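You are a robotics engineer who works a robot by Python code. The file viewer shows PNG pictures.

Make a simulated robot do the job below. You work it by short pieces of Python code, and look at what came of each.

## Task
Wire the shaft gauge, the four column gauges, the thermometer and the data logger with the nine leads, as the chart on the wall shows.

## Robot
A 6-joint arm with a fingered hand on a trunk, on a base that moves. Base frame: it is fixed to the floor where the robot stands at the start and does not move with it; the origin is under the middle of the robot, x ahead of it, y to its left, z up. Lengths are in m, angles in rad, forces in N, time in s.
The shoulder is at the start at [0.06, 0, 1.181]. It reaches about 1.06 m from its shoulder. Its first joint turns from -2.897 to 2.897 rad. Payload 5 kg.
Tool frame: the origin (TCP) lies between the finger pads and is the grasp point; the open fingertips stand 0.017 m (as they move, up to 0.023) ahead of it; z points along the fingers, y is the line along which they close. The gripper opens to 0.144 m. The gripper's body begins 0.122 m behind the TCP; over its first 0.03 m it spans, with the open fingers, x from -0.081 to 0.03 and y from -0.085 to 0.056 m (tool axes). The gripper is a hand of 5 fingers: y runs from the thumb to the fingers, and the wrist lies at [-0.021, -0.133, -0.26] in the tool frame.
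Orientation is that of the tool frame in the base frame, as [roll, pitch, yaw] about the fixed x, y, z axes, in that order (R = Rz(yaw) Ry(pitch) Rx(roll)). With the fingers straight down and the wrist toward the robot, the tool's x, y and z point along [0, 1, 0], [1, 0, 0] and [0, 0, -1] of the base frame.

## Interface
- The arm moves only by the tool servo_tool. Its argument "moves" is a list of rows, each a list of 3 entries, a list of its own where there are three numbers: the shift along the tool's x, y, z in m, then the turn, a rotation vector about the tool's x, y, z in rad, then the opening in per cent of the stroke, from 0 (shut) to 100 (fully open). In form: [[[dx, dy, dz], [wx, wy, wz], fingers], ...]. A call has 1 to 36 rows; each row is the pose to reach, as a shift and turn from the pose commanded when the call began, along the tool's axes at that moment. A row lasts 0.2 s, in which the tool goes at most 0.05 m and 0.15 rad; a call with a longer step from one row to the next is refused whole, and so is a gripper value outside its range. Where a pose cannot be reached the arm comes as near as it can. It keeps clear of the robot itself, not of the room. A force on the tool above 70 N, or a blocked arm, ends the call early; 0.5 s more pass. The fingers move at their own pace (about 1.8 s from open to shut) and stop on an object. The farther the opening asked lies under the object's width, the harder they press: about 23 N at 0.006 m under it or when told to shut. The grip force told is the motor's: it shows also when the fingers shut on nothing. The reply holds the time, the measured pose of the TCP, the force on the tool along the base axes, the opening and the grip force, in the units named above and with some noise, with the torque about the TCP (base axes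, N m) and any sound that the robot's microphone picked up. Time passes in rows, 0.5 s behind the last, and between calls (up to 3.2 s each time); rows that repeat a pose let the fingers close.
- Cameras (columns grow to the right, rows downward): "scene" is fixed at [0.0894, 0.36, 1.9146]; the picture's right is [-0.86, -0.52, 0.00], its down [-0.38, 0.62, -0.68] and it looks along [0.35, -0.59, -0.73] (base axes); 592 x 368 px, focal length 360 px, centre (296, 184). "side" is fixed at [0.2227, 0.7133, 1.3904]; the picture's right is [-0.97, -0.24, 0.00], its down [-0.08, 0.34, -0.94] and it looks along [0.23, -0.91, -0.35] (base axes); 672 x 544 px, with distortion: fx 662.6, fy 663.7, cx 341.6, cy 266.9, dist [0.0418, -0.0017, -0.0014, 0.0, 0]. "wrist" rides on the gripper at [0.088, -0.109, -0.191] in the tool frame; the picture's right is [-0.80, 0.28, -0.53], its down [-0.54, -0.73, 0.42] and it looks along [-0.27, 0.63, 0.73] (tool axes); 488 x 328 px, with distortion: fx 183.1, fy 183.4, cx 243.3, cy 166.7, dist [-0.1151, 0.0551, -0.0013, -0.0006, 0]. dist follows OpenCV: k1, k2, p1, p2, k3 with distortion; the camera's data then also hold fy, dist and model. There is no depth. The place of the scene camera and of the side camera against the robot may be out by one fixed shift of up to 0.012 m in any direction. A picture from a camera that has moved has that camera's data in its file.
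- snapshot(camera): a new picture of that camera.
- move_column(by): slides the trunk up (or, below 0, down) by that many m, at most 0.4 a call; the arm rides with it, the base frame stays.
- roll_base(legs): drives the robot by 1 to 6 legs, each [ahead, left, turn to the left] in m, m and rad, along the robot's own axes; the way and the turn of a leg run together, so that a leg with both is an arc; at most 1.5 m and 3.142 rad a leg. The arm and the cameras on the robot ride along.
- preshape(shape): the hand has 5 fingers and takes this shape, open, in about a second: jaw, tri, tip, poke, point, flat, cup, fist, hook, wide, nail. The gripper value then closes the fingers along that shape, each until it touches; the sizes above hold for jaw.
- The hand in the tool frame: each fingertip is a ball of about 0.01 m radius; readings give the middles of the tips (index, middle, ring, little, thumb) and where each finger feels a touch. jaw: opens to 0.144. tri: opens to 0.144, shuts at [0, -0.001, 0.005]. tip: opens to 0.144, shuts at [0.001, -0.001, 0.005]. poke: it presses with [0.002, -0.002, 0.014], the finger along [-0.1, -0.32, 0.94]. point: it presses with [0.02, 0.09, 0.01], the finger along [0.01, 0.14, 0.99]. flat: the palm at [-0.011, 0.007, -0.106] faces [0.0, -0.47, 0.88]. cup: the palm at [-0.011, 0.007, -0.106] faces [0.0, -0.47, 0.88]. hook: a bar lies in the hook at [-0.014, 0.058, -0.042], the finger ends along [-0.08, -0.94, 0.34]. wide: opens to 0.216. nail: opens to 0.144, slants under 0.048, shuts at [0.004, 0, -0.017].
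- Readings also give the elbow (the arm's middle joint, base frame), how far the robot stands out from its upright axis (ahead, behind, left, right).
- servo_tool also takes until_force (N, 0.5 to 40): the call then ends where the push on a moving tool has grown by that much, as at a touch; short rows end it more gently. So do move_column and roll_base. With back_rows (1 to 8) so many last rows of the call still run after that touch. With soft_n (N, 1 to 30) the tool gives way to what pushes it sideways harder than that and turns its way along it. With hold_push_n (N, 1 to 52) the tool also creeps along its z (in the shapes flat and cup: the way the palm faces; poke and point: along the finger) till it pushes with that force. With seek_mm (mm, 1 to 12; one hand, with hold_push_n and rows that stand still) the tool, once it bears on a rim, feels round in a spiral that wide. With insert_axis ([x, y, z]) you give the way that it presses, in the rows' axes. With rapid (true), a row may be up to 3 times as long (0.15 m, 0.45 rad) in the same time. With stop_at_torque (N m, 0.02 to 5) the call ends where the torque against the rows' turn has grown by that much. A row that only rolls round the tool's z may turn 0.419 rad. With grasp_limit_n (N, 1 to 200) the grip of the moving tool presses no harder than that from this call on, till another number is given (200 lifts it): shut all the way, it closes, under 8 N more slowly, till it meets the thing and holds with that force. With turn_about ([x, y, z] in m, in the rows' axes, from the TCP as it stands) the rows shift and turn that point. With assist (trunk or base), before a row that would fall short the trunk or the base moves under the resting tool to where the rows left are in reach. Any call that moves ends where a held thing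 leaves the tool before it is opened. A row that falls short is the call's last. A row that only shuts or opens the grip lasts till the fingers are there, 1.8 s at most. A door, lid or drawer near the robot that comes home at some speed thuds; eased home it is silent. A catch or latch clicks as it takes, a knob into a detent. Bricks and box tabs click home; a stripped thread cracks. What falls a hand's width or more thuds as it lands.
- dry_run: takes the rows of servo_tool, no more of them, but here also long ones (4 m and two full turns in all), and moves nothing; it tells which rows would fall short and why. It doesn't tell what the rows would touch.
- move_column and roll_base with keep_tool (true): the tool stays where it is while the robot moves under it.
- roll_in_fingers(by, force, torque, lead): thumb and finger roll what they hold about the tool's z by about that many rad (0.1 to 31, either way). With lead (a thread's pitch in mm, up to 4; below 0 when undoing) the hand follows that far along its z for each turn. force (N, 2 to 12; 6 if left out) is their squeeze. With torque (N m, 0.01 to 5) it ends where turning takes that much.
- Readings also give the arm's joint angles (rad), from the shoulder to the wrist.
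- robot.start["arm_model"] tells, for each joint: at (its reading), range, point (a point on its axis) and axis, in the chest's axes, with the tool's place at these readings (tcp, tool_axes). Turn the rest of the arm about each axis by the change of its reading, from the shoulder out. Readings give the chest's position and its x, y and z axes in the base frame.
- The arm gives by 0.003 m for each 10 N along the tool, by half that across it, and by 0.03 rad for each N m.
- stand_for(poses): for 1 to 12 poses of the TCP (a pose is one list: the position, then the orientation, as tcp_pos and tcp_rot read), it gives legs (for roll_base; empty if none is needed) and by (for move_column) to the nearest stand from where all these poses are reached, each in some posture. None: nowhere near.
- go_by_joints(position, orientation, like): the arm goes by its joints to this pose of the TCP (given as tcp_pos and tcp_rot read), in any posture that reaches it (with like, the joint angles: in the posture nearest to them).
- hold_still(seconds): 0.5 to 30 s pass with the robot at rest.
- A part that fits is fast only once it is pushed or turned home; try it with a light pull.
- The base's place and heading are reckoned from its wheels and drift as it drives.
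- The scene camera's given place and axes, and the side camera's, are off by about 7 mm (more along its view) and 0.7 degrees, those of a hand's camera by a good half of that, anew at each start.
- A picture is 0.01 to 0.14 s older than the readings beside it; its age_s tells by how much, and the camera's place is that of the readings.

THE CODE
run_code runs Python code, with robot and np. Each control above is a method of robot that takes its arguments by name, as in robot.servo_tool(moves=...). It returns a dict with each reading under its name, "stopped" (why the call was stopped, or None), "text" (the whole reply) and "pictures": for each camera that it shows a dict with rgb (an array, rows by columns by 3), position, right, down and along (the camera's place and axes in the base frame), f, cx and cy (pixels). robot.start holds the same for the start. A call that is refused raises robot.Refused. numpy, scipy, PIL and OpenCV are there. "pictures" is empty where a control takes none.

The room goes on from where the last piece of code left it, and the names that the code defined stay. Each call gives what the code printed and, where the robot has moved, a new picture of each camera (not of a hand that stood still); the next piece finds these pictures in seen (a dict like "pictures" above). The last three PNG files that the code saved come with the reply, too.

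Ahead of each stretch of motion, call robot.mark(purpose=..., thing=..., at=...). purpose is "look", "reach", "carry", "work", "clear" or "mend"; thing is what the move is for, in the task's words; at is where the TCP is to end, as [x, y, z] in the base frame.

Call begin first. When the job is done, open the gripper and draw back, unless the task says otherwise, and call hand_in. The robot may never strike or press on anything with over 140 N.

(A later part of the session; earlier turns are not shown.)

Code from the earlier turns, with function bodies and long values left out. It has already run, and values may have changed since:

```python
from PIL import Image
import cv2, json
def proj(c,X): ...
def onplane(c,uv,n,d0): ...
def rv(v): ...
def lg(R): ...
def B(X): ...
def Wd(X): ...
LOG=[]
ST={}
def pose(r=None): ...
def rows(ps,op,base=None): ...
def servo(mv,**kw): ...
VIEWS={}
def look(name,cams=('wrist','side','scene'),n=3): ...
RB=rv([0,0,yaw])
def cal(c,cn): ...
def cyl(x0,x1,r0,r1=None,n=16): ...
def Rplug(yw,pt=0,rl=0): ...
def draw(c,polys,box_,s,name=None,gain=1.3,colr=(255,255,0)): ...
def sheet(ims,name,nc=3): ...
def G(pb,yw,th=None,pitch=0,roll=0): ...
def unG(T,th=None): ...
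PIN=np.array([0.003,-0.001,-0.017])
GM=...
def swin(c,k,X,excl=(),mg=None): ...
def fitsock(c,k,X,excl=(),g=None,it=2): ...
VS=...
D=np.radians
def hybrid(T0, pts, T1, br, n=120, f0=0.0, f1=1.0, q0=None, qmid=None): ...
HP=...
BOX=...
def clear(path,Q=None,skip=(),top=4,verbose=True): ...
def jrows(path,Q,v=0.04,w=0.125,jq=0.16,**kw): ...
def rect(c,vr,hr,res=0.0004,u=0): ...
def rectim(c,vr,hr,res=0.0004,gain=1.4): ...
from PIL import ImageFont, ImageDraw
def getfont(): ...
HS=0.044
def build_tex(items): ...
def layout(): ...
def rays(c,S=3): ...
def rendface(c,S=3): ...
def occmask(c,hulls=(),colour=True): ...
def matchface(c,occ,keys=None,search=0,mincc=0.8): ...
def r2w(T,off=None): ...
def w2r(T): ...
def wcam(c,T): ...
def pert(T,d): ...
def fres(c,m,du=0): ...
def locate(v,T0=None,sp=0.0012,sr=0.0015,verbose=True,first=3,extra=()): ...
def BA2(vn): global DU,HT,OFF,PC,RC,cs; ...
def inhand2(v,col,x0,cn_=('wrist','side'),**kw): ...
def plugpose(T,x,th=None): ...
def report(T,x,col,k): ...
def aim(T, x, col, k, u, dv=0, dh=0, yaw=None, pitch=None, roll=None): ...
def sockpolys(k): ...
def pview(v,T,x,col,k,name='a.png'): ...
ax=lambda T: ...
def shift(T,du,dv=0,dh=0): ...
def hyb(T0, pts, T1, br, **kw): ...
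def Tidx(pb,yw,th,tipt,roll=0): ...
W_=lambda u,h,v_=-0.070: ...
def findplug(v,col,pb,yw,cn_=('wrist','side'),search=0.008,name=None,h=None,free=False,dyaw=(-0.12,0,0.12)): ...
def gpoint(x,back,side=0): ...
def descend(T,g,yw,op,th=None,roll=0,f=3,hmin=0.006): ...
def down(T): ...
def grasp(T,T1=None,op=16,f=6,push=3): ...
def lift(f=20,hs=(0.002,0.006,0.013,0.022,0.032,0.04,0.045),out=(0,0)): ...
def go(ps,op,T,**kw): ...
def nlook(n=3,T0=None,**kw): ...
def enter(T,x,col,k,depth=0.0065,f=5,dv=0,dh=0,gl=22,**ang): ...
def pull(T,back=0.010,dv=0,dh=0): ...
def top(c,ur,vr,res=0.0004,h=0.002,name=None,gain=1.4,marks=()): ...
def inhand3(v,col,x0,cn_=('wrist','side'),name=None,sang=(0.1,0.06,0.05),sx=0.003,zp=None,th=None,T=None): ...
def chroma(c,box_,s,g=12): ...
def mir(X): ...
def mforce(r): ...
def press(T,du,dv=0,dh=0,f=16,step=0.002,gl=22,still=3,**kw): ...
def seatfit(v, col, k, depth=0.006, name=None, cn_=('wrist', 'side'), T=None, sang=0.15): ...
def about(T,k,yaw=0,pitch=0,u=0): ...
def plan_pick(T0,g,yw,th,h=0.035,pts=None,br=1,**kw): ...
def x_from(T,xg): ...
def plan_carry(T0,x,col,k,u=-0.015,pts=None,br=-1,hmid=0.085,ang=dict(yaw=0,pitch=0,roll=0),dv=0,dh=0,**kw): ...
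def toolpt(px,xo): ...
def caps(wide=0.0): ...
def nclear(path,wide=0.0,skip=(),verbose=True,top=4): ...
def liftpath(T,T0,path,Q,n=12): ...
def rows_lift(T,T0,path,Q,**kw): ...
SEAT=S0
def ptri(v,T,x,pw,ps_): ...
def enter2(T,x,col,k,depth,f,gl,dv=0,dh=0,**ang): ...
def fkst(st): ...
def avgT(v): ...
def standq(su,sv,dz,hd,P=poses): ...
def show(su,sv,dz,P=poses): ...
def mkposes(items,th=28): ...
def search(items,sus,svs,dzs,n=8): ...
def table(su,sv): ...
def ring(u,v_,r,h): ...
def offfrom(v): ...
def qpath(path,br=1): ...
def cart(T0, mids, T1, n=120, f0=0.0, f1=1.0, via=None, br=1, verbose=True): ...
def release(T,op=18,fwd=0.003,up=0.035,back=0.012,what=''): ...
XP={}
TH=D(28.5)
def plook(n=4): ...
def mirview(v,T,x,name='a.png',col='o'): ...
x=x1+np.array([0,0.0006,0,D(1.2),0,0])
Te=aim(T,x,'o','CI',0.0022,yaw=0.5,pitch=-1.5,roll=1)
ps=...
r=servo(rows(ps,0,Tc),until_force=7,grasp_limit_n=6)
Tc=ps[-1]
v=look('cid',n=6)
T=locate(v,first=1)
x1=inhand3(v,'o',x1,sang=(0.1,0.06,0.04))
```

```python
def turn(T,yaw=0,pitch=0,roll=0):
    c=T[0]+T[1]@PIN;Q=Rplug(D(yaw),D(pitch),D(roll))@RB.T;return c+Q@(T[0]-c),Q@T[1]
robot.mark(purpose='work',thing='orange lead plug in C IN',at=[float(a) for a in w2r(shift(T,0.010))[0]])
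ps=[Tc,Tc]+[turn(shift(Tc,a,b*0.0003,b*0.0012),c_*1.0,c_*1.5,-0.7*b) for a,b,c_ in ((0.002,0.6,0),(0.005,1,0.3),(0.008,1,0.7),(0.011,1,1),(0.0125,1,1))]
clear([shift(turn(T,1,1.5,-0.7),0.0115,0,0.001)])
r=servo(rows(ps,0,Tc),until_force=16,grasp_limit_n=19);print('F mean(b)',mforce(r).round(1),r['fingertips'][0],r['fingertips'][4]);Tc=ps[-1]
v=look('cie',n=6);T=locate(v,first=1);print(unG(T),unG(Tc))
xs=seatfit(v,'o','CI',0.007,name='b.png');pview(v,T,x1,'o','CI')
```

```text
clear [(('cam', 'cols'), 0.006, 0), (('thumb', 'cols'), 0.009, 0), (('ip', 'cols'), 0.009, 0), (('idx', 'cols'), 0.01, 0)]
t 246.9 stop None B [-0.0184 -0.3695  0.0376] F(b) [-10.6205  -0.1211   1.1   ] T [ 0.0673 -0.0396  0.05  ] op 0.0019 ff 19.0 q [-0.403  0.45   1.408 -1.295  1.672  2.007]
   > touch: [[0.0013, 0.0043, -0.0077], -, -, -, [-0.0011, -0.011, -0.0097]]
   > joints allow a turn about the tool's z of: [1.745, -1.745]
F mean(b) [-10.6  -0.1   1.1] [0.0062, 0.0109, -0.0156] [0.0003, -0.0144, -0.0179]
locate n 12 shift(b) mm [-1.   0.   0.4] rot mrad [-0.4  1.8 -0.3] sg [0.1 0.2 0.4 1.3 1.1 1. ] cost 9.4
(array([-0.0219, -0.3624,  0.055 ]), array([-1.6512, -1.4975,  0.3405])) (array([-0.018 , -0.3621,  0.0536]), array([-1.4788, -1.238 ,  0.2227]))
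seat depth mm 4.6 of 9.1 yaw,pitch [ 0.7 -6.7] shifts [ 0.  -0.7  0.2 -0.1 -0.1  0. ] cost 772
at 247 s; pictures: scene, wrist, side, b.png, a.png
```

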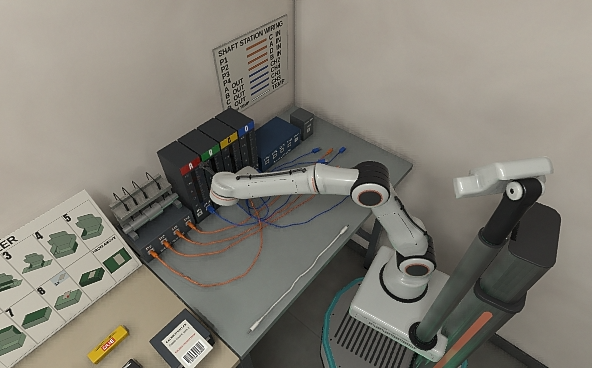

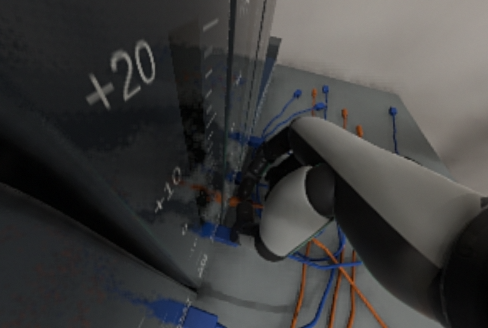

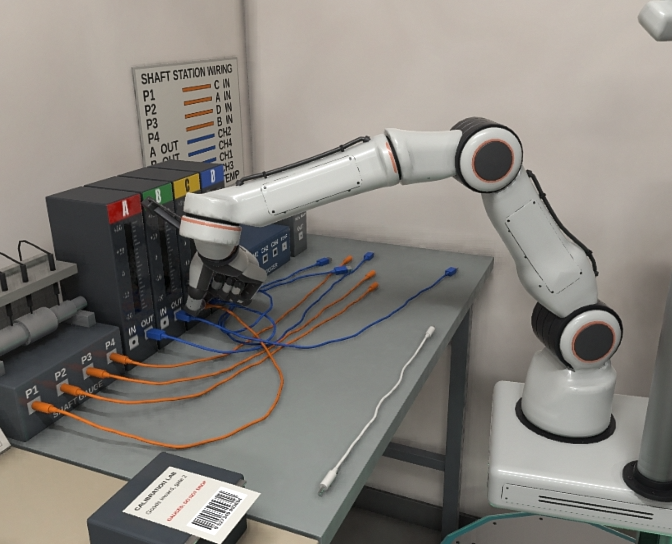

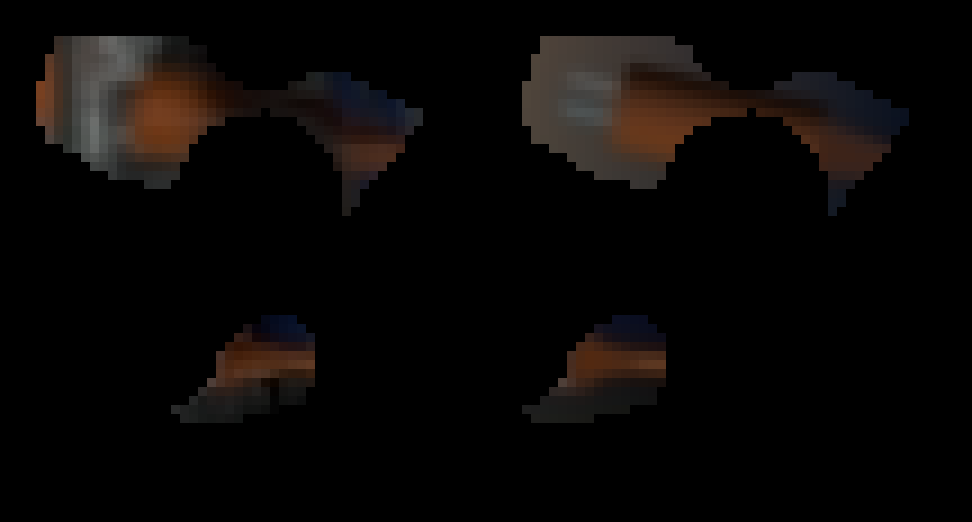

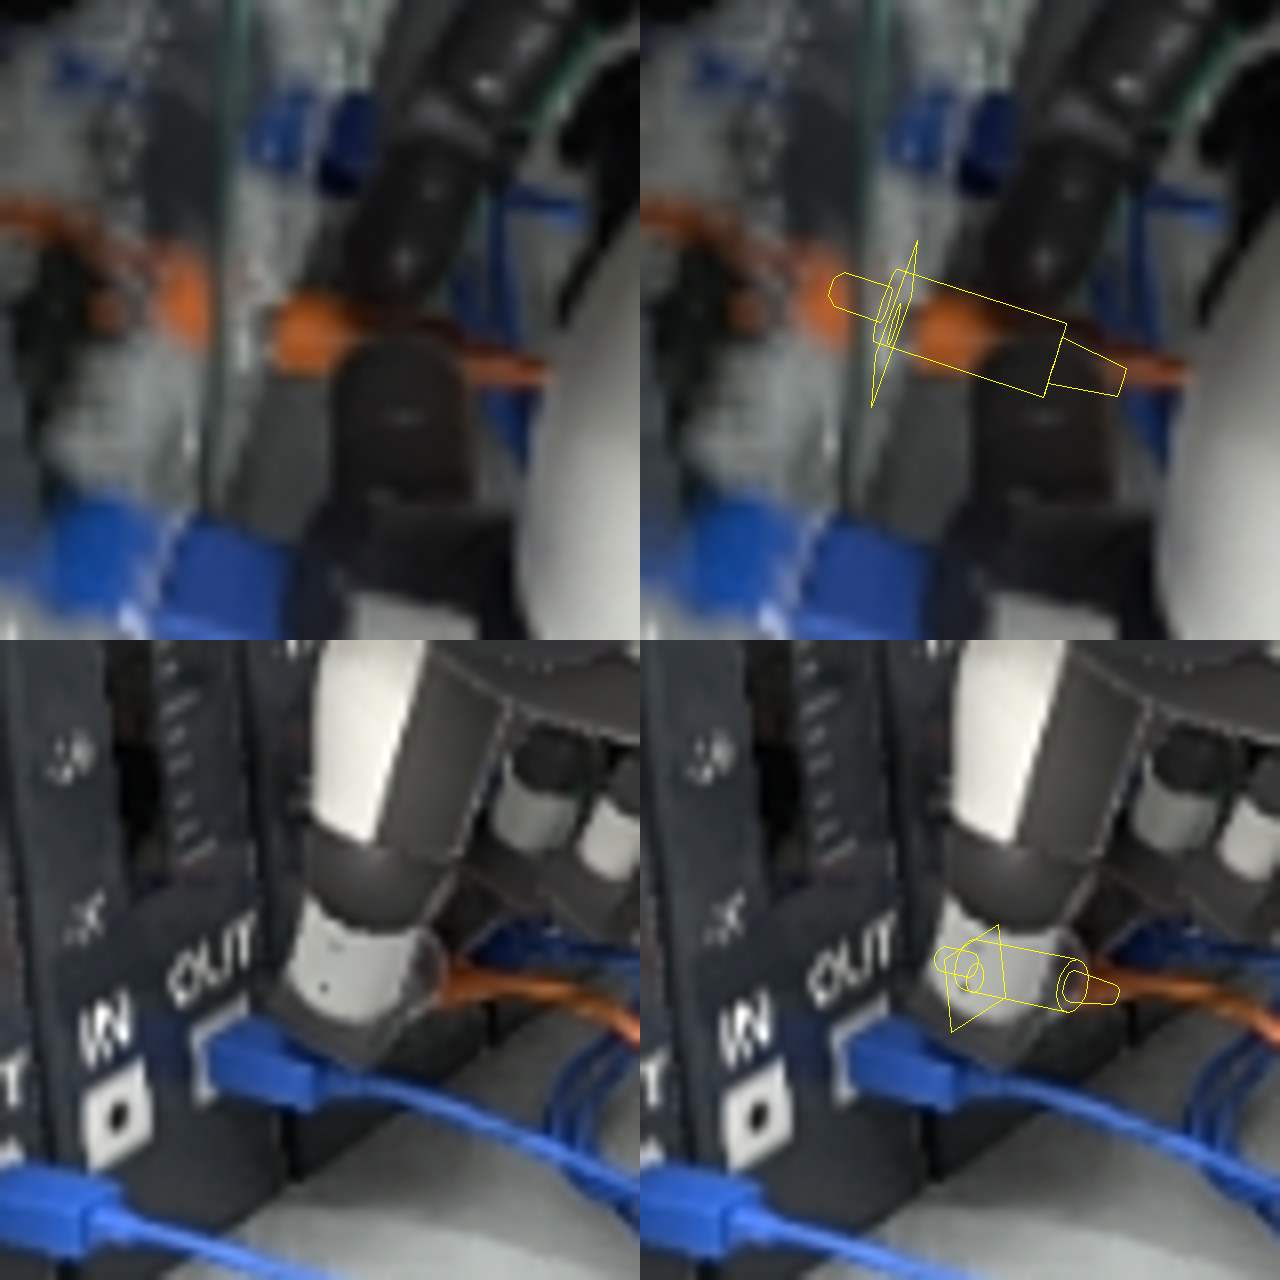

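```python
print(ST['text']);print(GM,PIN,SEAT,np.degrees(TH) if TH<2 else TH,XP.keys(),list(VIEWS.keys())[-20:])
```

```text
time: 246.9
tcp_pos: [0.7416, -0.3166, 0.8996]
tcp_rot: [-3.135, -0.473, -0.201]
force: [-10.5, 1.6, 1.1]
torque: [0.06, -0.05, 0.05]
opening: 0.0019
finger_force: 19.0
shape: nail
fingertips: [[0.0062, 0.0109, -0.0156], [-0.012, -0.0032, -0.0829], [-0.0362, -0.0061, -0.0926], [-0.0535, -0.0083, -0.1002], [0.0003, -0.0144, -0.0179]]
touch: [[0.0013, 0.0043, -0.0077], -, -, -, [-0.0011, -0.011, -0.0097]]
joint angles: [-0.403, 0.45, 0.0, 1.408, -1.295, 1.672, 2.007]
elbow: [0.2561, -0.3167, 1.2041]
joints allow a turn about the tool's z of: [1.745, -1.745]
trunk travel left (down, up): [-0.31, 0.28]
robot x, y, heading: [0.0244, -0.388, -0.005]
stands out: [0.741, 0.319, 0.319, 0.319]
chest position: [0.0223, -0.3887, 0.8997]
chest axes: [[1.0, -0.009, -0.0004], [0.009, 1.0, -0.001], [0.0004, 0.001, 1.0]]
{'b': array([0.0278, 0.0155, 0.0104, 0.0118, 0.0123, 0.009 ]), 'o': array([0.0281, 0.0121, 0.0121, 0.0091, 0.0057, 0.0057]), 'w': array([0.032 , 0.012 , 0.012 , 0.014 , 0.0045, 0.0045])} [ 0.003 -0.001 -0.017] {'CO': 'b', 'DO': 'b', 'P4': 'o', 'AO': 'b', 'P3': 'o', 'P2': 'o', 'P1': 'o', 'BO': 'b'} 28.500000000000004 dict_keys(['R7', 'R6', 'R5', 'R3', 'R4', 'R1', 'R8']) ['p1e', 'p1f', 'p1g', 'map1', 'standR0', 'standR1', 'v51', 'L8g', 'v52', 'v53', 'boc', 'bod', 'boe', 'v54', 'v55', 'v56', 'v57', 'cic', 'cid', 'cie']
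at 247 s; pictures: none, as the robot has not moved
```

```python
v,T=nlook(4)
print(unG(T),unG(Tc))
x_=seatfit(v,'o','CI',0.005,name='c.png')
c=wcam(v['wrist'],T);c2=cal(v['side'],'side');c3=cal(v['scene'],'scene');p=Wd([-0.015,VS['CI'],HS]);uv=proj(c2,p)[0];uv3=proj(c3,p)[0]
Image.fromarray(v['wrist']['rgb']).resize((976,656),Image.BICUBIC).save('b.png')
sheet([draw(c,[],(195,150,285,240),8,gain=1.9),draw(c2,[],(uv[0]-45,uv[1]-45,uv[0]+45,uv[1]+45),8,gain=1.7),draw(c3,[],(uv3[0]-45,uv3[1]-45,uv3[0]+45,uv3[1]+45),8,gain=1.5)],'a.png',2)
for d in LOG[-12:]: print(d['time'],np.round(np.array(d['force'])@RB,1),d['finger_force'],d['opening'],d['fingertips'][0],d['fingertips'][4],np.round(unG(r2w(pose(d)))[0],4),d['stopped'])
```

```text
locate n 9 shift(b) mm [-0.9 -0.1  0.2] rot mrad [-0.1  1.3 -1.7] sg [0.1 0.2 0.6 1.3 1.3 1.4] cost 5.7
(array([-0.0218, -0.3625,  0.0548]), array([-1.7378, -1.4687,  0.365 ])) (array([-0.018 , -0.3621,  0.0536]), array([-1.4788, -1.238 ,  0.2227]))
seat depth mm 4.5 of 9.1 yaw,pitch [ 1.4 -6.4] shifts [ 0.  -0.4  0.2 -0.1 -0.   0. ] cost 768
223.4 [-1.8 -1.1 -1.2] 15.9 0.0097 [0.0051, 0.0145, -0.0164] [0.0036, -0.0165, -0.0181] [-0.0316 -0.319   0.0511] stopped in row 6: the force on the tool changed by as much as was asked; the commanded pose now lies on the row's line, as far along as the tool got
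224.9 [-13.1  -1.4   0.9] 20.1 0.0107 [0.0034, 0.0149, -0.0161] [0.0013, -0.0171, -0.0187] [-0.0215 -0.3181  0.0508] None
226.2 [-15.4  -0.6  -1. ] 23.3 0.0102 [0.0034, 0.0149, -0.0161] [0.0013, -0.0171, -0.0187] [-0.0173 -0.3183  0.051 ] None
227.5 [ 4.3 -1.8 -2.4] 22.8 0.0089 [0.0069, 0.0144, -0.0146] [0.0034, -0.0169, -0.0172] [-0.0212 -0.3194  0.0499] None
229.1 [-0.6 -0.2  0. ] 0.1 0.0246 [0.0029, 0.0224, -0.0159] [0.0033, -0.0241, -0.0171] [-0.0379 -0.3176  0.0873] None
233.3 [-0.6 -0.5 -0.5] 0.0 0.0192 [0.0041, 0.0206, -0.0159] [0.003, -0.0212, -0.0187] [-0.2869 -0.5894  0.0293] None
235.6 [-0.6  0.4  1.1] 0.1 0.019 [0.0034, 0.0203, -0.0158] [0.003, -0.0212, -0.0187] [-0.2864 -0.5905  0.0114] stopped in row 9: the force on the tool changed by as much as was asked; the commanded pose now lies on the row's line, as far along as the tool got
237.4 [1.3 0.7 3.6] 3.8 0.0043 [0.0051, 0.0111, -0.0162] [0.0033, -0.0161, -0.0177] [-0.2861 -0.5904  0.0112] None
242.3 [-1.4  0.3  0.1] 3.8 0.0037 [0.0051, 0.0111, -0.0162] [0.0023, -0.0152, -0.0165] [-0.0465 -0.3582  0.0504] None
243.8 [-1.   1.   0.8] 3.6 0.0037 [0.0051, 0.0111, -0.0162] [0.0023, -0.0151, -0.0166] [-0.0345 -0.3616  0.0513] stopped in row 4: the force on the tool changed by as much as was asked; the commanded pose now lies on the row's line, as far along as the tool got
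245.1 [-3.2  0.7  1.5] 6.4 0.0029 [0.0052, 0.0106, -0.0156] [0.0023, -0.0151, -0.0166] [-0.0311 -0.3615  0.053 ] None
246.9 [-10.6  -0.1   1.1] 19.0 0.0019 [0.0062, 0.0109, -0.0156] [0.0003, -0.0144, -0.0179] [-0.022  -0.362   0.0552] None
at 247 s; pictures: c.png, b.png, a.png
```

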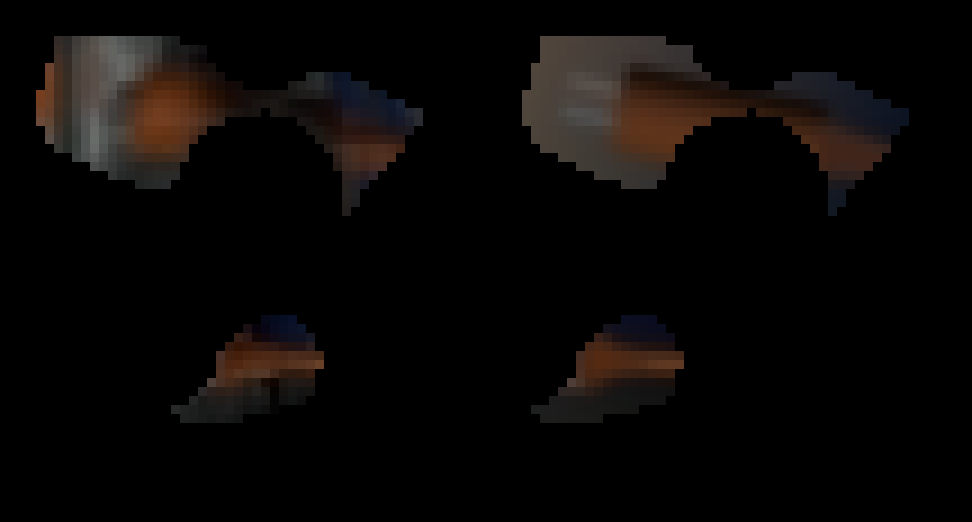

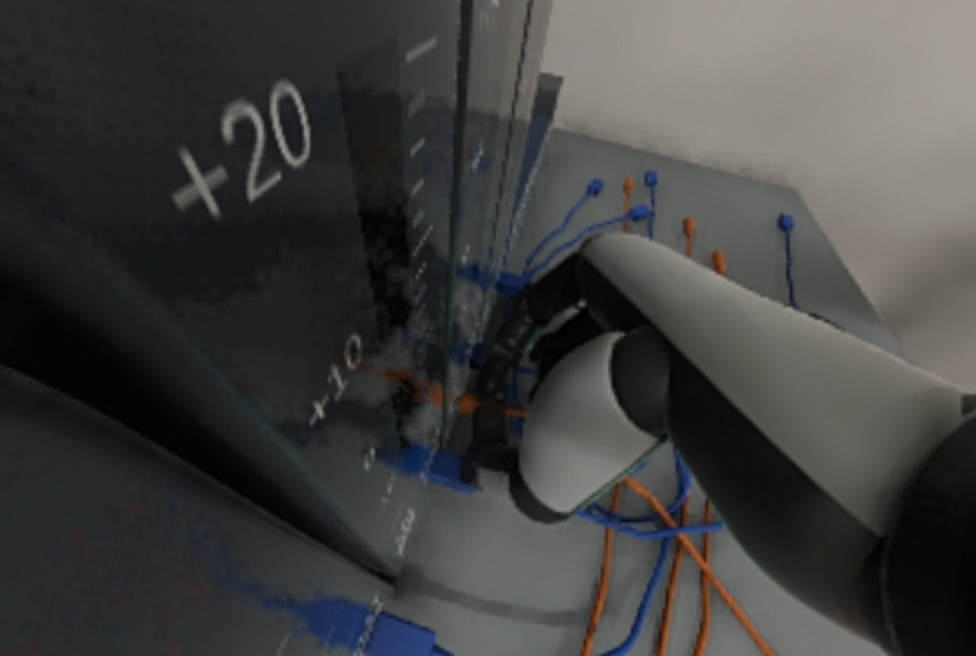

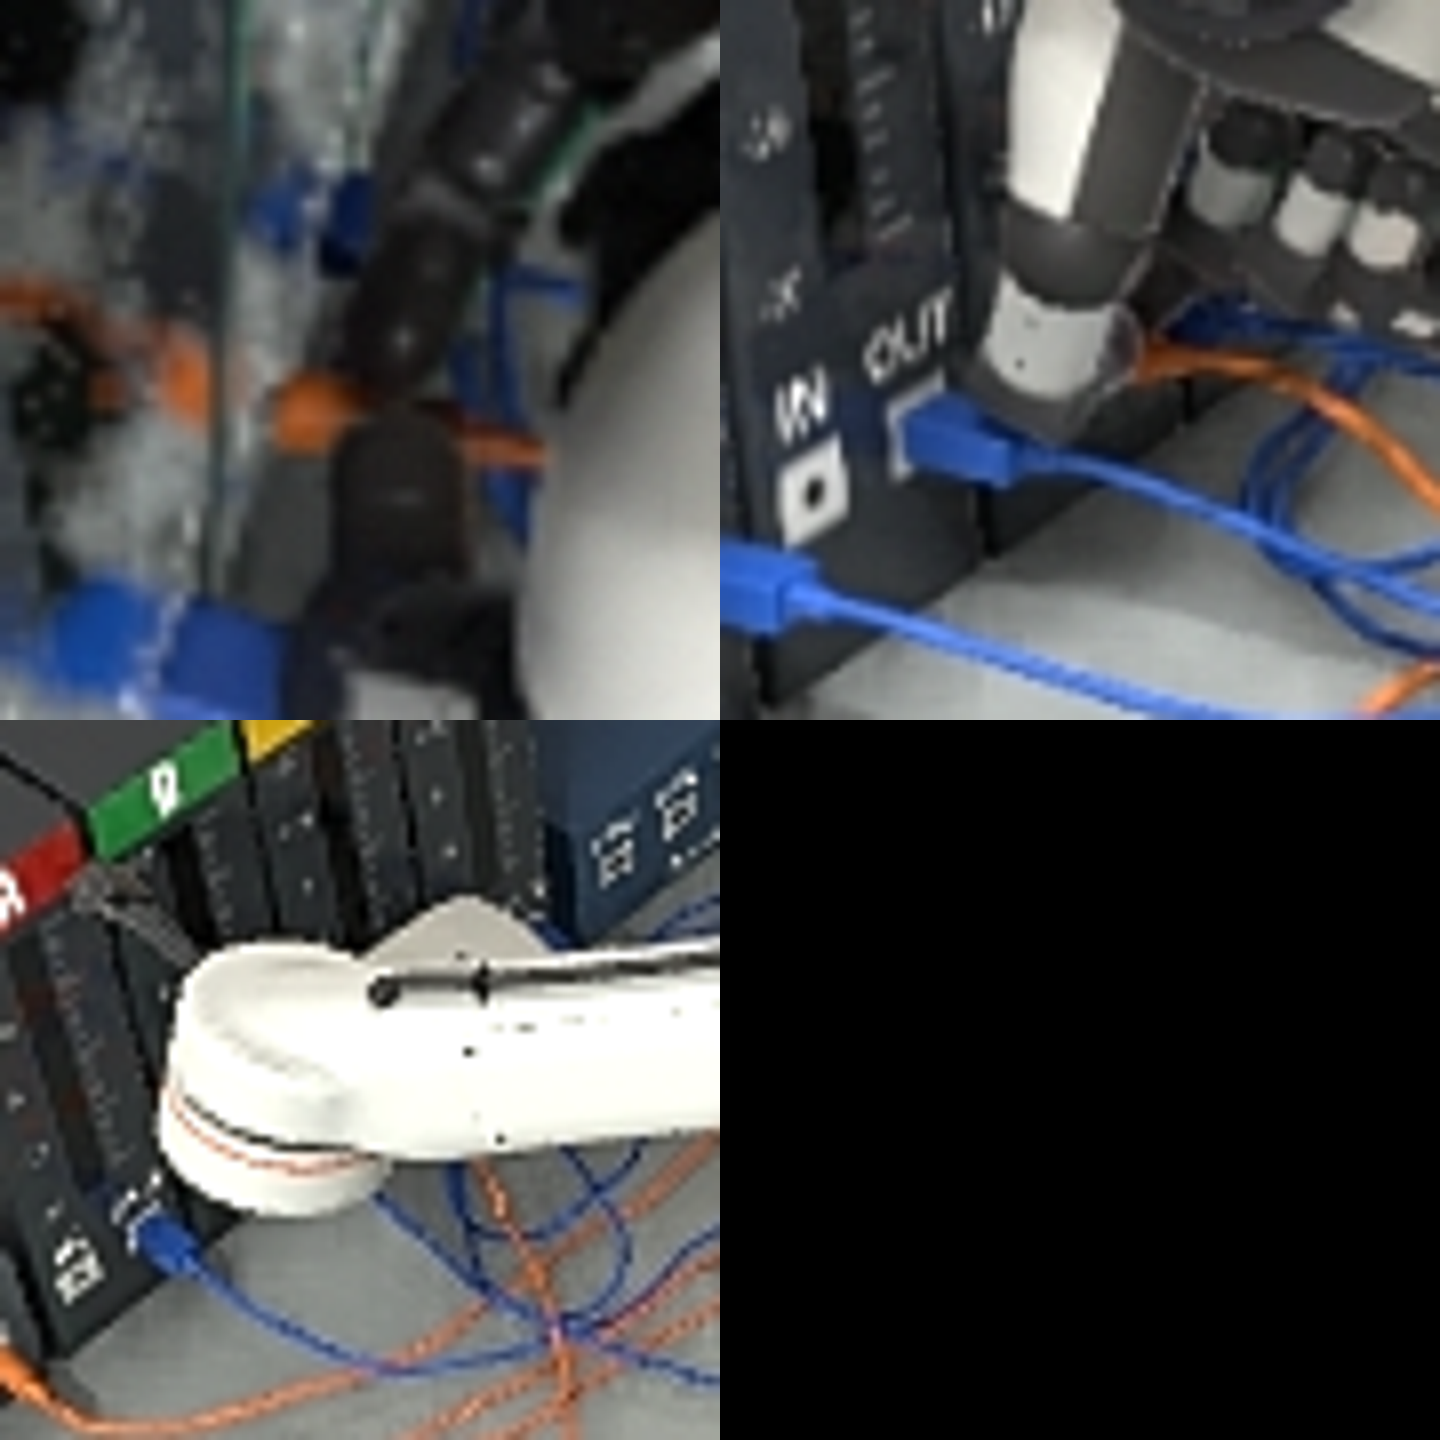

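```python
Ta=turn(shift(Tc,0,0.0004,-0.0012),pitch=0.8);Tb=turn(shift(Tc,0.0005,0.0007,-0.0022),pitch=1.6)
ps=[Ta,Tb,shift(Tb,0.0015),shift(Tb,0.003),shift(Tb,0.0045),shift(Tb,0.0045),shift(Tb,0.0045)]
robot.mark(purpose='work',thing='orange plug of the P1 lead into C IN',at=[float(x) for x in w2r(shift(Tb,0.001))[0]])
r=servo(rows(ps,0,Tc),until_force=8,grasp_limit_n=19);Tc=ps[-1]
print(r['text']);print(mforce(r).round(1))
v,T=nlook(4);print(unG(T),unG(Tc));x_=seatfit(v,'o','CI',0.007,name='c.png')
c=wcam(v['wrist'],T);c2=cal(v['side'],'side');uv=proj(c2,p)[0]
sheet([draw(c,[],(195,150,285,240),8,gain=1.9),draw(c2,[],(uv[0]-45,uv[1]-45,uv[0]+45,uv[1]+45),8,gain=1.7)],'a.png',2)
```

```text
t 248.7 stop stopped in row 4: the force on the tool changed by as much as was asked; the commanded pose now lies on the row's line, as far along as the tool got B [-0.0177 -0.3682  0.0371] F(b) [-2.511   1.7161  3.1   ] T [0.0264 0.0246 0.04  ] op 0.0012 ff 18.7 q [-0.408  0.44   1.433 -1.302  1.644  2.053]
   > touch: [[0.0002, 0.0038, -0.0082], -, -, -, [0.0017, -0.01, -0.0074]]
   > joints allow a turn about the tool's z of: [1.745, -1.745]
   > stopped in row 4: the force on the tool changed by as much as was asked; the commanded pose now lies on the row's line, as far along as the tool got
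time: 248.7
tcp_pos: [0.7425, -0.3154, 0.8991]
tcp_rot: [-3.135, -0.499, -0.196]
force: [-2.2, 2.1, 3.1]
torque: [0.03, 0.02, 0.04]
opening: 0.0012
finger_force: 18.7
shape: nail
fingertips: [[0.0052, 0.0104, -0.0148], [-0.0122, -0.0044, -0.0834], [-0.0362, -0.0061, -0.0926], [-0.0535, -0.0083, -0.1002], [0.003, -0.015, -0.0167]]
touch: [[0.0002, 0.0038, -0.0082], -, -, -, [0.0017, -0.01, -0.0074]]
joint angles: [-0.408, 0.44, 0.0, 1.433, -1.302, 1.644, 2.053]
elbow: [0.2563, -0.3158, 1.2025]
joints allow a turn about the tool's z of: [1.745, -1.745]
trunk travel left (down, up): [-0.31, 0.28]
robot x, y, heading: [0.0246, -0.388, -0.005]
stands out: [0.736, 0.319, 0.319, 0.319]
chest position: [0.0226, -0.3885, 0.9005]
chest axes: [[1.0, -0.009, -0.0008], [0.009, 1.0, -0.001], [0.0009, 0.001, 1.0]]
stopped in row 4: the force on the tool changed by as much as was asked; the commanded pose now lies on the row's line, as far along as the tool got
[-2.5  1.7  3.1]
locate n 12 shift(b) mm [-0.7 -0.5  0.5] rot mrad [-0.1  0.4 -2.2] sg [0.1 0.2 0.5 1.3 1.1 1.4] cost 8.0
(array([-0.0207, -0.3614,  0.0553]), array([-1.4611,  0.0988,  0.3237])) (array([-0.013 , -0.3614,  0.0514]), array([-1.4785,  0.3614,  0.264 ]))
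seat depth mm 5.3 of 9.1 yaw,pitch [-0.4 -4.9] shifts [ 0.1 -0.1  0.1 -0.2 -0.1 -0. ] cost 709
at 249 s; pictures: scene, wrist, side, c.png, a.png
```

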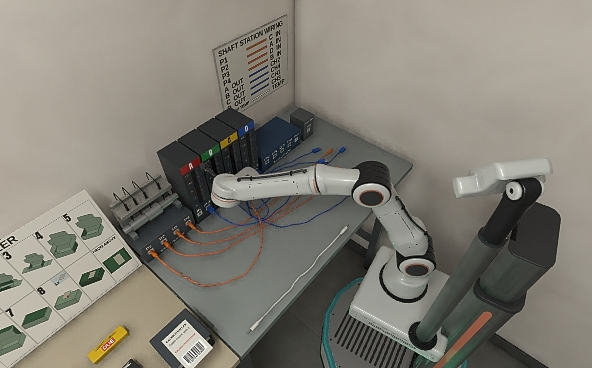

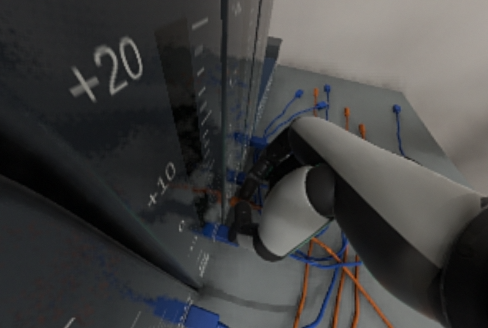

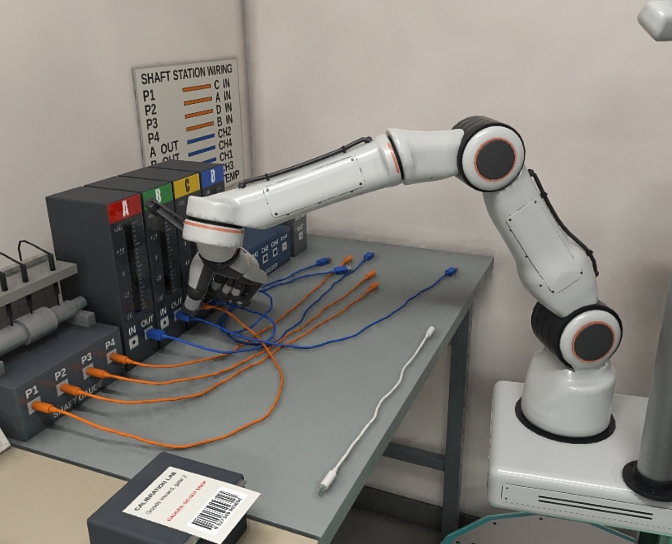

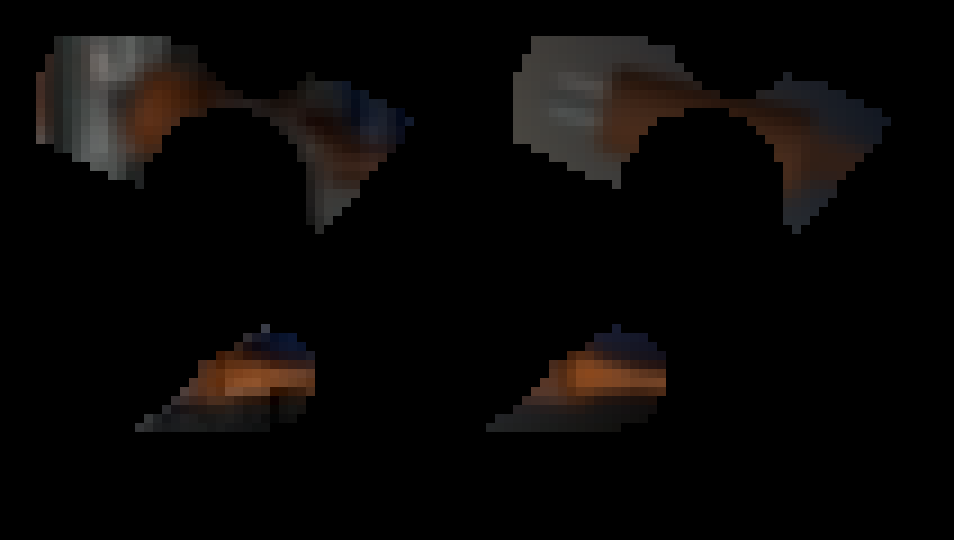

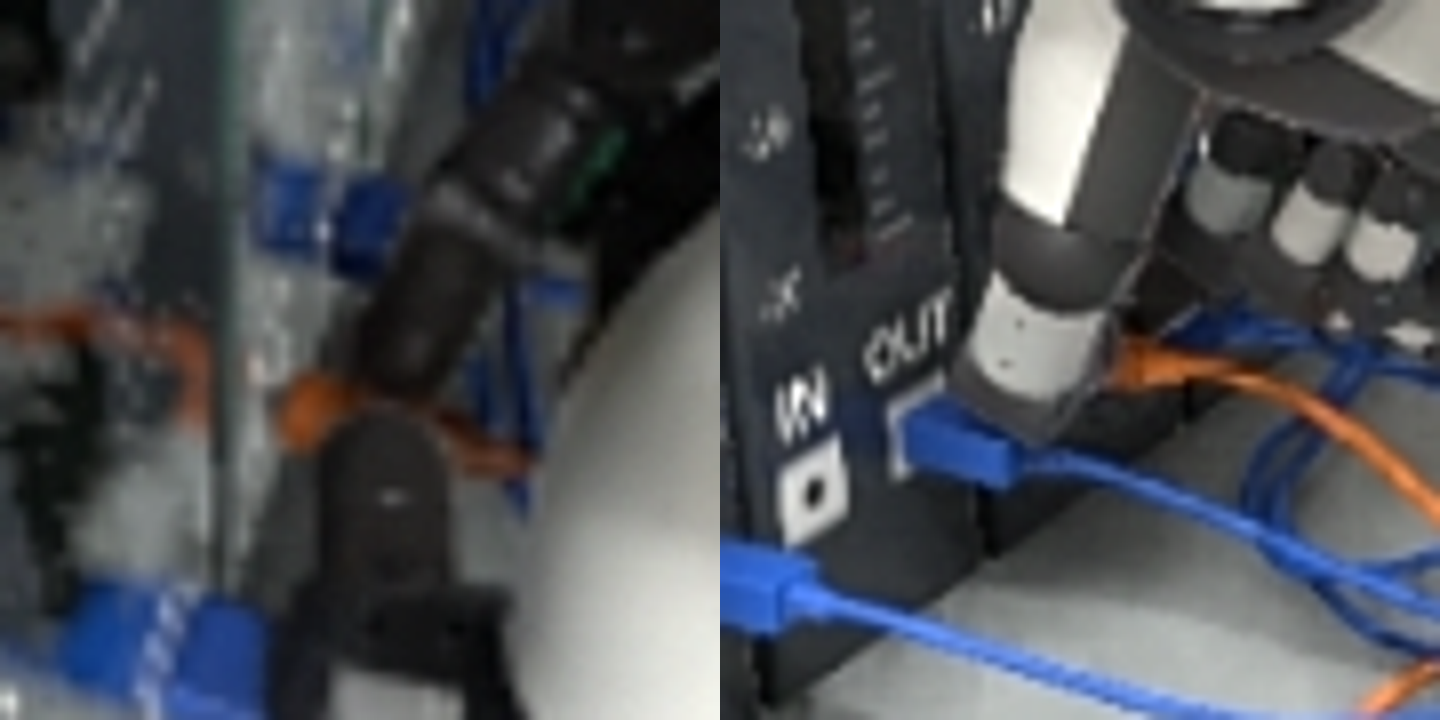

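```python
for d in LOG:
    if d.get('shape')!='nail': print(d['time'],d.get('shape'),np.round(np.array(d['force'])@RB,1),d['finger_force'],d['opening'],d['fingertips'][0],d['fingertips'][4],d.get('touch'),np.round(B(pose(d)[0]),4))
print([(k,v_['st'].get('shape'),v_['st']['opening']) for k,v_ in VIEWS.items() if 'st' in v_ and v_['st'].get('shape')!='nail'])
print(HP,BOX)
print(robot.start['text'][:3000])
```

```text
0.0 jaw [-0.5  0.1 -0.3] 0.0 0.1437 [0.0086, 0.0808, 0.0047] [-0.0006, -0.0832, 0.0029] None [-0.9031 -0.748   0.3183]
0.9 tip [-0.2  0.5  0.5] 0.0 0.1397 [0.0012, 0.0755, 0.0061] [-0.0006, -0.0832, 0.0029] None [-0.9028 -0.7481  0.3186]
6.0 tip [ 0.9  0.2 -0.2] 0.1 0.0288 [-0.0008, 0.0255, 0.006] [0.0, -0.0255, 0.0035] None [-0.2641 -0.4524  0.2068]
9.8 tip [ 0.4  0.7 -0.1] 0.1 0.0283 [-0.0008, 0.0255, 0.006] [0.0, -0.0255, 0.0035] None [-0.1058 -0.0725  0.0809]
10.3 tip [-0.5  0.4 -0.1] 0.0 0.0283 [-0.0008, 0.0255, 0.006] [0.0, -0.0255, 0.0035] None [-0.1058 -0.0727  0.0809]
10.8 tip [ 0.4 -0.4 -0.1] 0.0 0.0283 [-0.0008, 0.0255, 0.006] [0.0, -0.0255, 0.0035] None [-0.1058 -0.0727  0.0809]
12.0 tip [-0.2  1.   0.4] 0.0 0.0283 [-0.0008, 0.0255, 0.006] [0.0, -0.0255, 0.0035] None [-0.0952 -0.0475  0.0325]
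14.0 tip [-0.1  0.4  0.9] 0.0 0.0283 [-0.0008, 0.0255, 0.006] [0.0002, -0.0245, 0.0042] [None, None, None, None, [-0.008, -0.0272, 0.0158]] [-0.0927 -0.0459  0.017 ]
15.4 tip [ 0.1 -1.8  8.5] 19.3 0.014 [0.0013, 0.0116, 0.0038] [0.0032, -0.0085, 0.0018] [None, None, None, None, [-0.0028, -0.0091, 0.0101]] [-0.092  -0.0463  0.0206]
16.7 tip [-0.4  0.6  0.8] 0.1 0.0275 [-0.0001, 0.0242, 0.0065] [0.0006, -0.026, 0.0033] None [-0.1181 -0.0464  0.056 ]
[('v0', 'jaw', 0.1437), ('v1', 'tip', 0.0288), ('v2', 'tip', 0.0283), ('v3', 'tip', 0.0283), ('v4', 'tip', 0.0283), ('v5', 'tip', 0.014)]
{'idx': ([0.004, 0.016, -0.016], 0.009), 'thumb': ([0.003, -0.017, -0.018], 0.011), 'dip': ([0.006, 0.045, -0.026], 0.011), 'pip': ([0.009, 0.066, -0.05], 0.011), 'mcp': ([0.012, 0.05, -0.11], 0.014), 'ip': ([0.003, -0.052, -0.025], 0.013), 'tmcp': ([0.002, -0.06, -0.072], 0.016), 'tbase': ([0.008, -0.034, -0.115], 0.026), 'mid': ([-0.012, 0.04, -0.042], 0.011), 'mid2': ([-0.012, 0.008, -0.044], 0.01), 'ring': ([-0.036, 0.035, -0.05], 0.011), 'ring2': ([-0.036, 0.005, -0.053], 0.01), 'lit': ([-0.063, 0.022, -0.057], 0.01), 'lit2': ([-0.056, 0.0, -0.068], 0.01), 'palm': ([-0.066, 0.02, -0.115], 0.016), 'cam': ([0.091, -0.118, -0.204], 0.018), 'flange': ([-0.021, -0.08, -0.19], 0.043), 'wrist': ([-0.021, -0.133, -0.26], 0.06)} {'gauge': ([0, -0.178, 0], [0.15, 0.026, 0.078]), 'gtop': ([0.045, -0.178, 0], [0.15, 0.026, 0.2]), 'cols': ([0, -0.5, 0], [0.125, -0.18, 0.278]), 'logger': ([0, -0.752, 0], [0.142, -0.518, 0.085]), 'thermo': ([0, -0.842, 0], [0.062, -0.78, 0.11]), 'table': ([-0.45, -0.95, -0.03], [0.23, 0.6, -0.002]), 'wall': ([-2, -1.5, -1], [1, -0.975, 2]), 'back': ([0.225, -2, -1], [1, 2, 2])}
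time: 0.0
tcp_pos: [-0.1927, -0.5468, 1.1803]
tcp_rot: [-3.139, 0.001, 1.565]
force: [-0.5, 0.2, -0.3]
torque: [0.0, -0.02, -0.02]
opening: 0.1437
finger_force: 0.0
shape: jaw
fingertips: [[0.0086, 0.0808, 0.0047], [-0.0162, 0.0817, 0.0059], [-0.0386, 0.0827, 0.0007], [-0.0609, 0.0805, -0.0262], [-0.0006, -0.0832, 0.0029]]
joint angles: [2.168, 0.757, 0.0, 0.829, -0.38, 2.433, -3.009]
elbow: [-0.0916, -0.2269, 1.4109]
trunk travel left (down, up): [-0.59, 0.0]
robot x, y, heading: [-0.0017, -0.0009, 0.003]
stands out: [0.319, 0.393, 0.319, 0.635]
chest position: [-0.0011, -0.0019, 1.1811]
chest axes: [[1.0, 0.0, 0.0014], [0.0, 1.0, 0.0013], [-0.0014, -0.0013, 1.0]]
at 249 s; pictures: none, as the robot has not moved
```

```python
ims=[]
for k in ('v4','v5'):
    v_=VIEWS[k];T_=r2w(pose(v_['st']),np.zeros(6));print(k,v_.keys(),np.round(RB.T@T_[1],2),v_['st']['fingertips'])
    t=np.array(v_['st']['fingertips']);pts=[(T_[0]+T_[1]@t[i])[None] for i in (0,4)]
    c2=cal(v_['side'],'side');uv=proj(c2,T_[0])[0]
    ims+=[draw(c2,pts,(uv[0]-70,uv[1]-110,uv[0]+70,uv[1]+30),5,gain=1.6),draw(wcam(v_['wrist'],T_),pts,(170,90,310,230),5,gain=1.6)]
sheet(ims,'a.png',2)
```

```text
v4 dict_keys(['wrist', 'side', 'scene', 'st', 'T', 'm']) [[ 0.03  1.    0.07]
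 [ 0.84 -0.06  0.55]
 [ 0.55  0.04 -0.83]] [[-0.0008, 0.0255, 0.006], [-0.0122, -0.0055, -0.0669], [-0.0348, -0.0097, -0.0777], [-0.0519, -0.0116, -0.0868], [0.0002, -0.0245, 0.0042]]
v5 dict_keys(['wrist', 'side', 'scene', 'st', 'T', 'm']) [[ 0.05  1.    0.04]
 [ 0.84 -0.06  0.54]
 [ 0.55  0.01 -0.84]] [[0.0013, 0.0116, 0.0038], [-0.0128, -0.0065, -0.069], [-0.0352, -0.0098, -0.0804], [-0.0519, -0.0117, -0.0895], [0.0032, -0.0085, 0.0018]]
at 249 s; pictures: a.png
```

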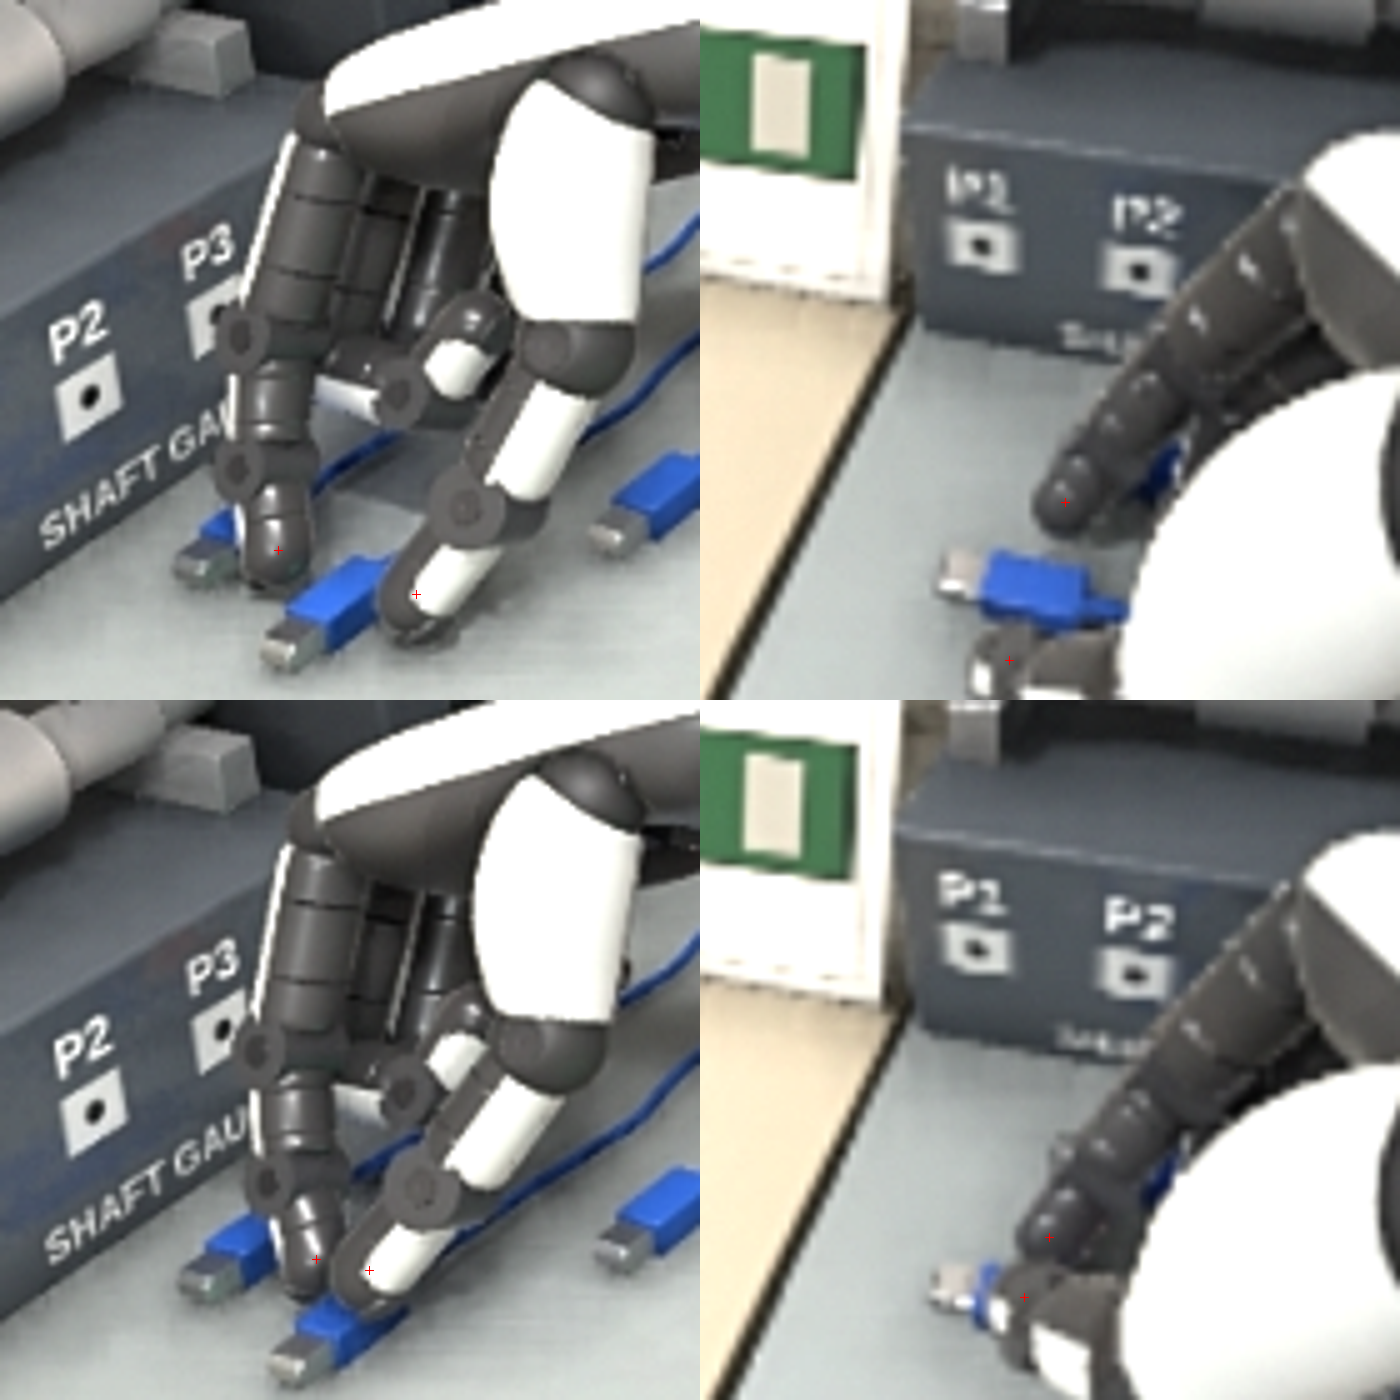

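```python
for k,pp,oy in (('v4',dict(dip=(237,467,0.009),pip=(240,337,0.012),ip=(468,503,0.011),mcp=(548,347,0.013),itip=(278,550,-0.001),ttip=(416,594,0.0)),0),('v5',dict(dip=(265,1183,0.011),pip=(260,1050,0.013),ip=(422,1186,0.013),mcp=(520,1045,0.014),itip=(316,1259,0.0013),ttip=(369,1270,0.0032)),700)):
    v_=VIEWS[k];T_=r2w(pose(v_['st']),np.zeros(6));c2=cal(v_['side'],'side');uv=proj(c2,T_[0])[0];o=np.array([int(uv[0]-70),int(uv[1]-110)])
    print(k,'view dir in tool',(T_[1].T@(T_[0]-c2['position'])).round(2))
    for n,(a,b,xx) in pp.items():
        X=onplane(c2,np.array([a,b-oy])/5+o-0.5,T_[1][:,0],T_[1][:,0]@T_[0]+xx);print(n,(T_[1].T@(X-T_[0])*1000).round(1))
```

```text
v4 view dir in tool [-0.77  0.61  0.14]
dip [  9.   40.4 -12.9]
pip [ 12.   51.6 -46.7]
ip [ 11.  -39.5 -24.7]
mcp [ 13.  -50.1 -70.2]
itip [-1.  25.9  6. ]
ttip [ -0.  -24.2   4.1]
v5 view dir in tool [-0.76  0.63  0.13]
dip [ 11.   28.5 -12.9]
pip [ 13.   42.6 -46.9]
ip [ 13.  -25.3 -25. ]
mcp [ 14.  -43.9 -67.9]
itip [ 1.3 11.8  3.6]
ttip [ 3.2 -8.4  1.6]
at 249 s; pictures: none, as the robot has not moved
```

```python
PINT=np.array([0.001,-0.001,0.0045])
def GT(pb,yw,th=None,pitch=0,roll=0):
    R=G(pb,yw,th,pitch,roll)[1];return Wd(pb)-R@PINT,R
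def tpinch(T): return B(T[0]+T[1]@PINT)
Tb=GT([-0.052,VS['CI'],0.074],D(-1),roll=D(0))
d=(Tb[0]-T[0])@RB;print(d)
def arc(T,Tb,fu=(0,0,0.04,0.2,0.5,0.82,1),fh=(0.01,0.05,0.2,0.45,0.72,0.92,1)):
    d=(Tb[0]-T[0])@RB;w=lg(Tb[1]@T[1].T)
    return [(T[0]+RB@[d[0]*a,d[1]*a,d[2]*b],rv(w*a)@T[1]) for a,b in zip(fu,fh)]
ps=arc(T,Tb)
robot.mark(purpose='clear',thing='orange plug half in C IN, to grip it anew from behind',at=[float(x) for x in w2r(Tb)[0]])
r=servo(rows(ps,15,T))
v,T=nlook(4);print(tpinch(T));x_=seatfit(v,'o','CI',0.005,name='c.png')
c=wcam(v['wrist'],T);c2=cal(v['side'],'side');uv=proj(c2,p)[0];uw=proj(c,p)[0]
sheet([draw(c,[],(uw[0]-45,uw[1]-45,uw[0]+45,uw[1]+45),8,gain=1.9),draw(c2,[],(uv[0]-45,uv[1]-45,uv[0]+45,uv[1]+45),8,gain=1.7)],'a.png',2)
```

```text
[-0.0398  0.0005  0.0385]
t 252.0 stop None B [-0.0564 -0.3664  0.0719] F(b) [-0.3608  0.3462  0.3   ] T [-0.0082 -0.0115  0.    ] op 0.0228 ff 0.1 q [-0.45   0.325  1.513 -1.321  1.703  2.025]
   > joints allow a turn about the tool's z of: [1.745, -5.585]
locate n 26 shift(b) mm [-0.2 -0.7 -0.3] rot mrad [-0.7  3.  -1.3] sg [0.1 0.1 0.2 1.  1.1 0.9] cost 11.4
[-0.0513 -0.3592  0.0694]
seat depth mm 4.6 of 9.1 yaw,pitch [ 0.5 -1.8] shifts [-0.1  0.2 -0.1  0.1 -0.1  0.8] cost 1204
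at 252 s; pictures: scene, wrist, side, c.png, a.png
```

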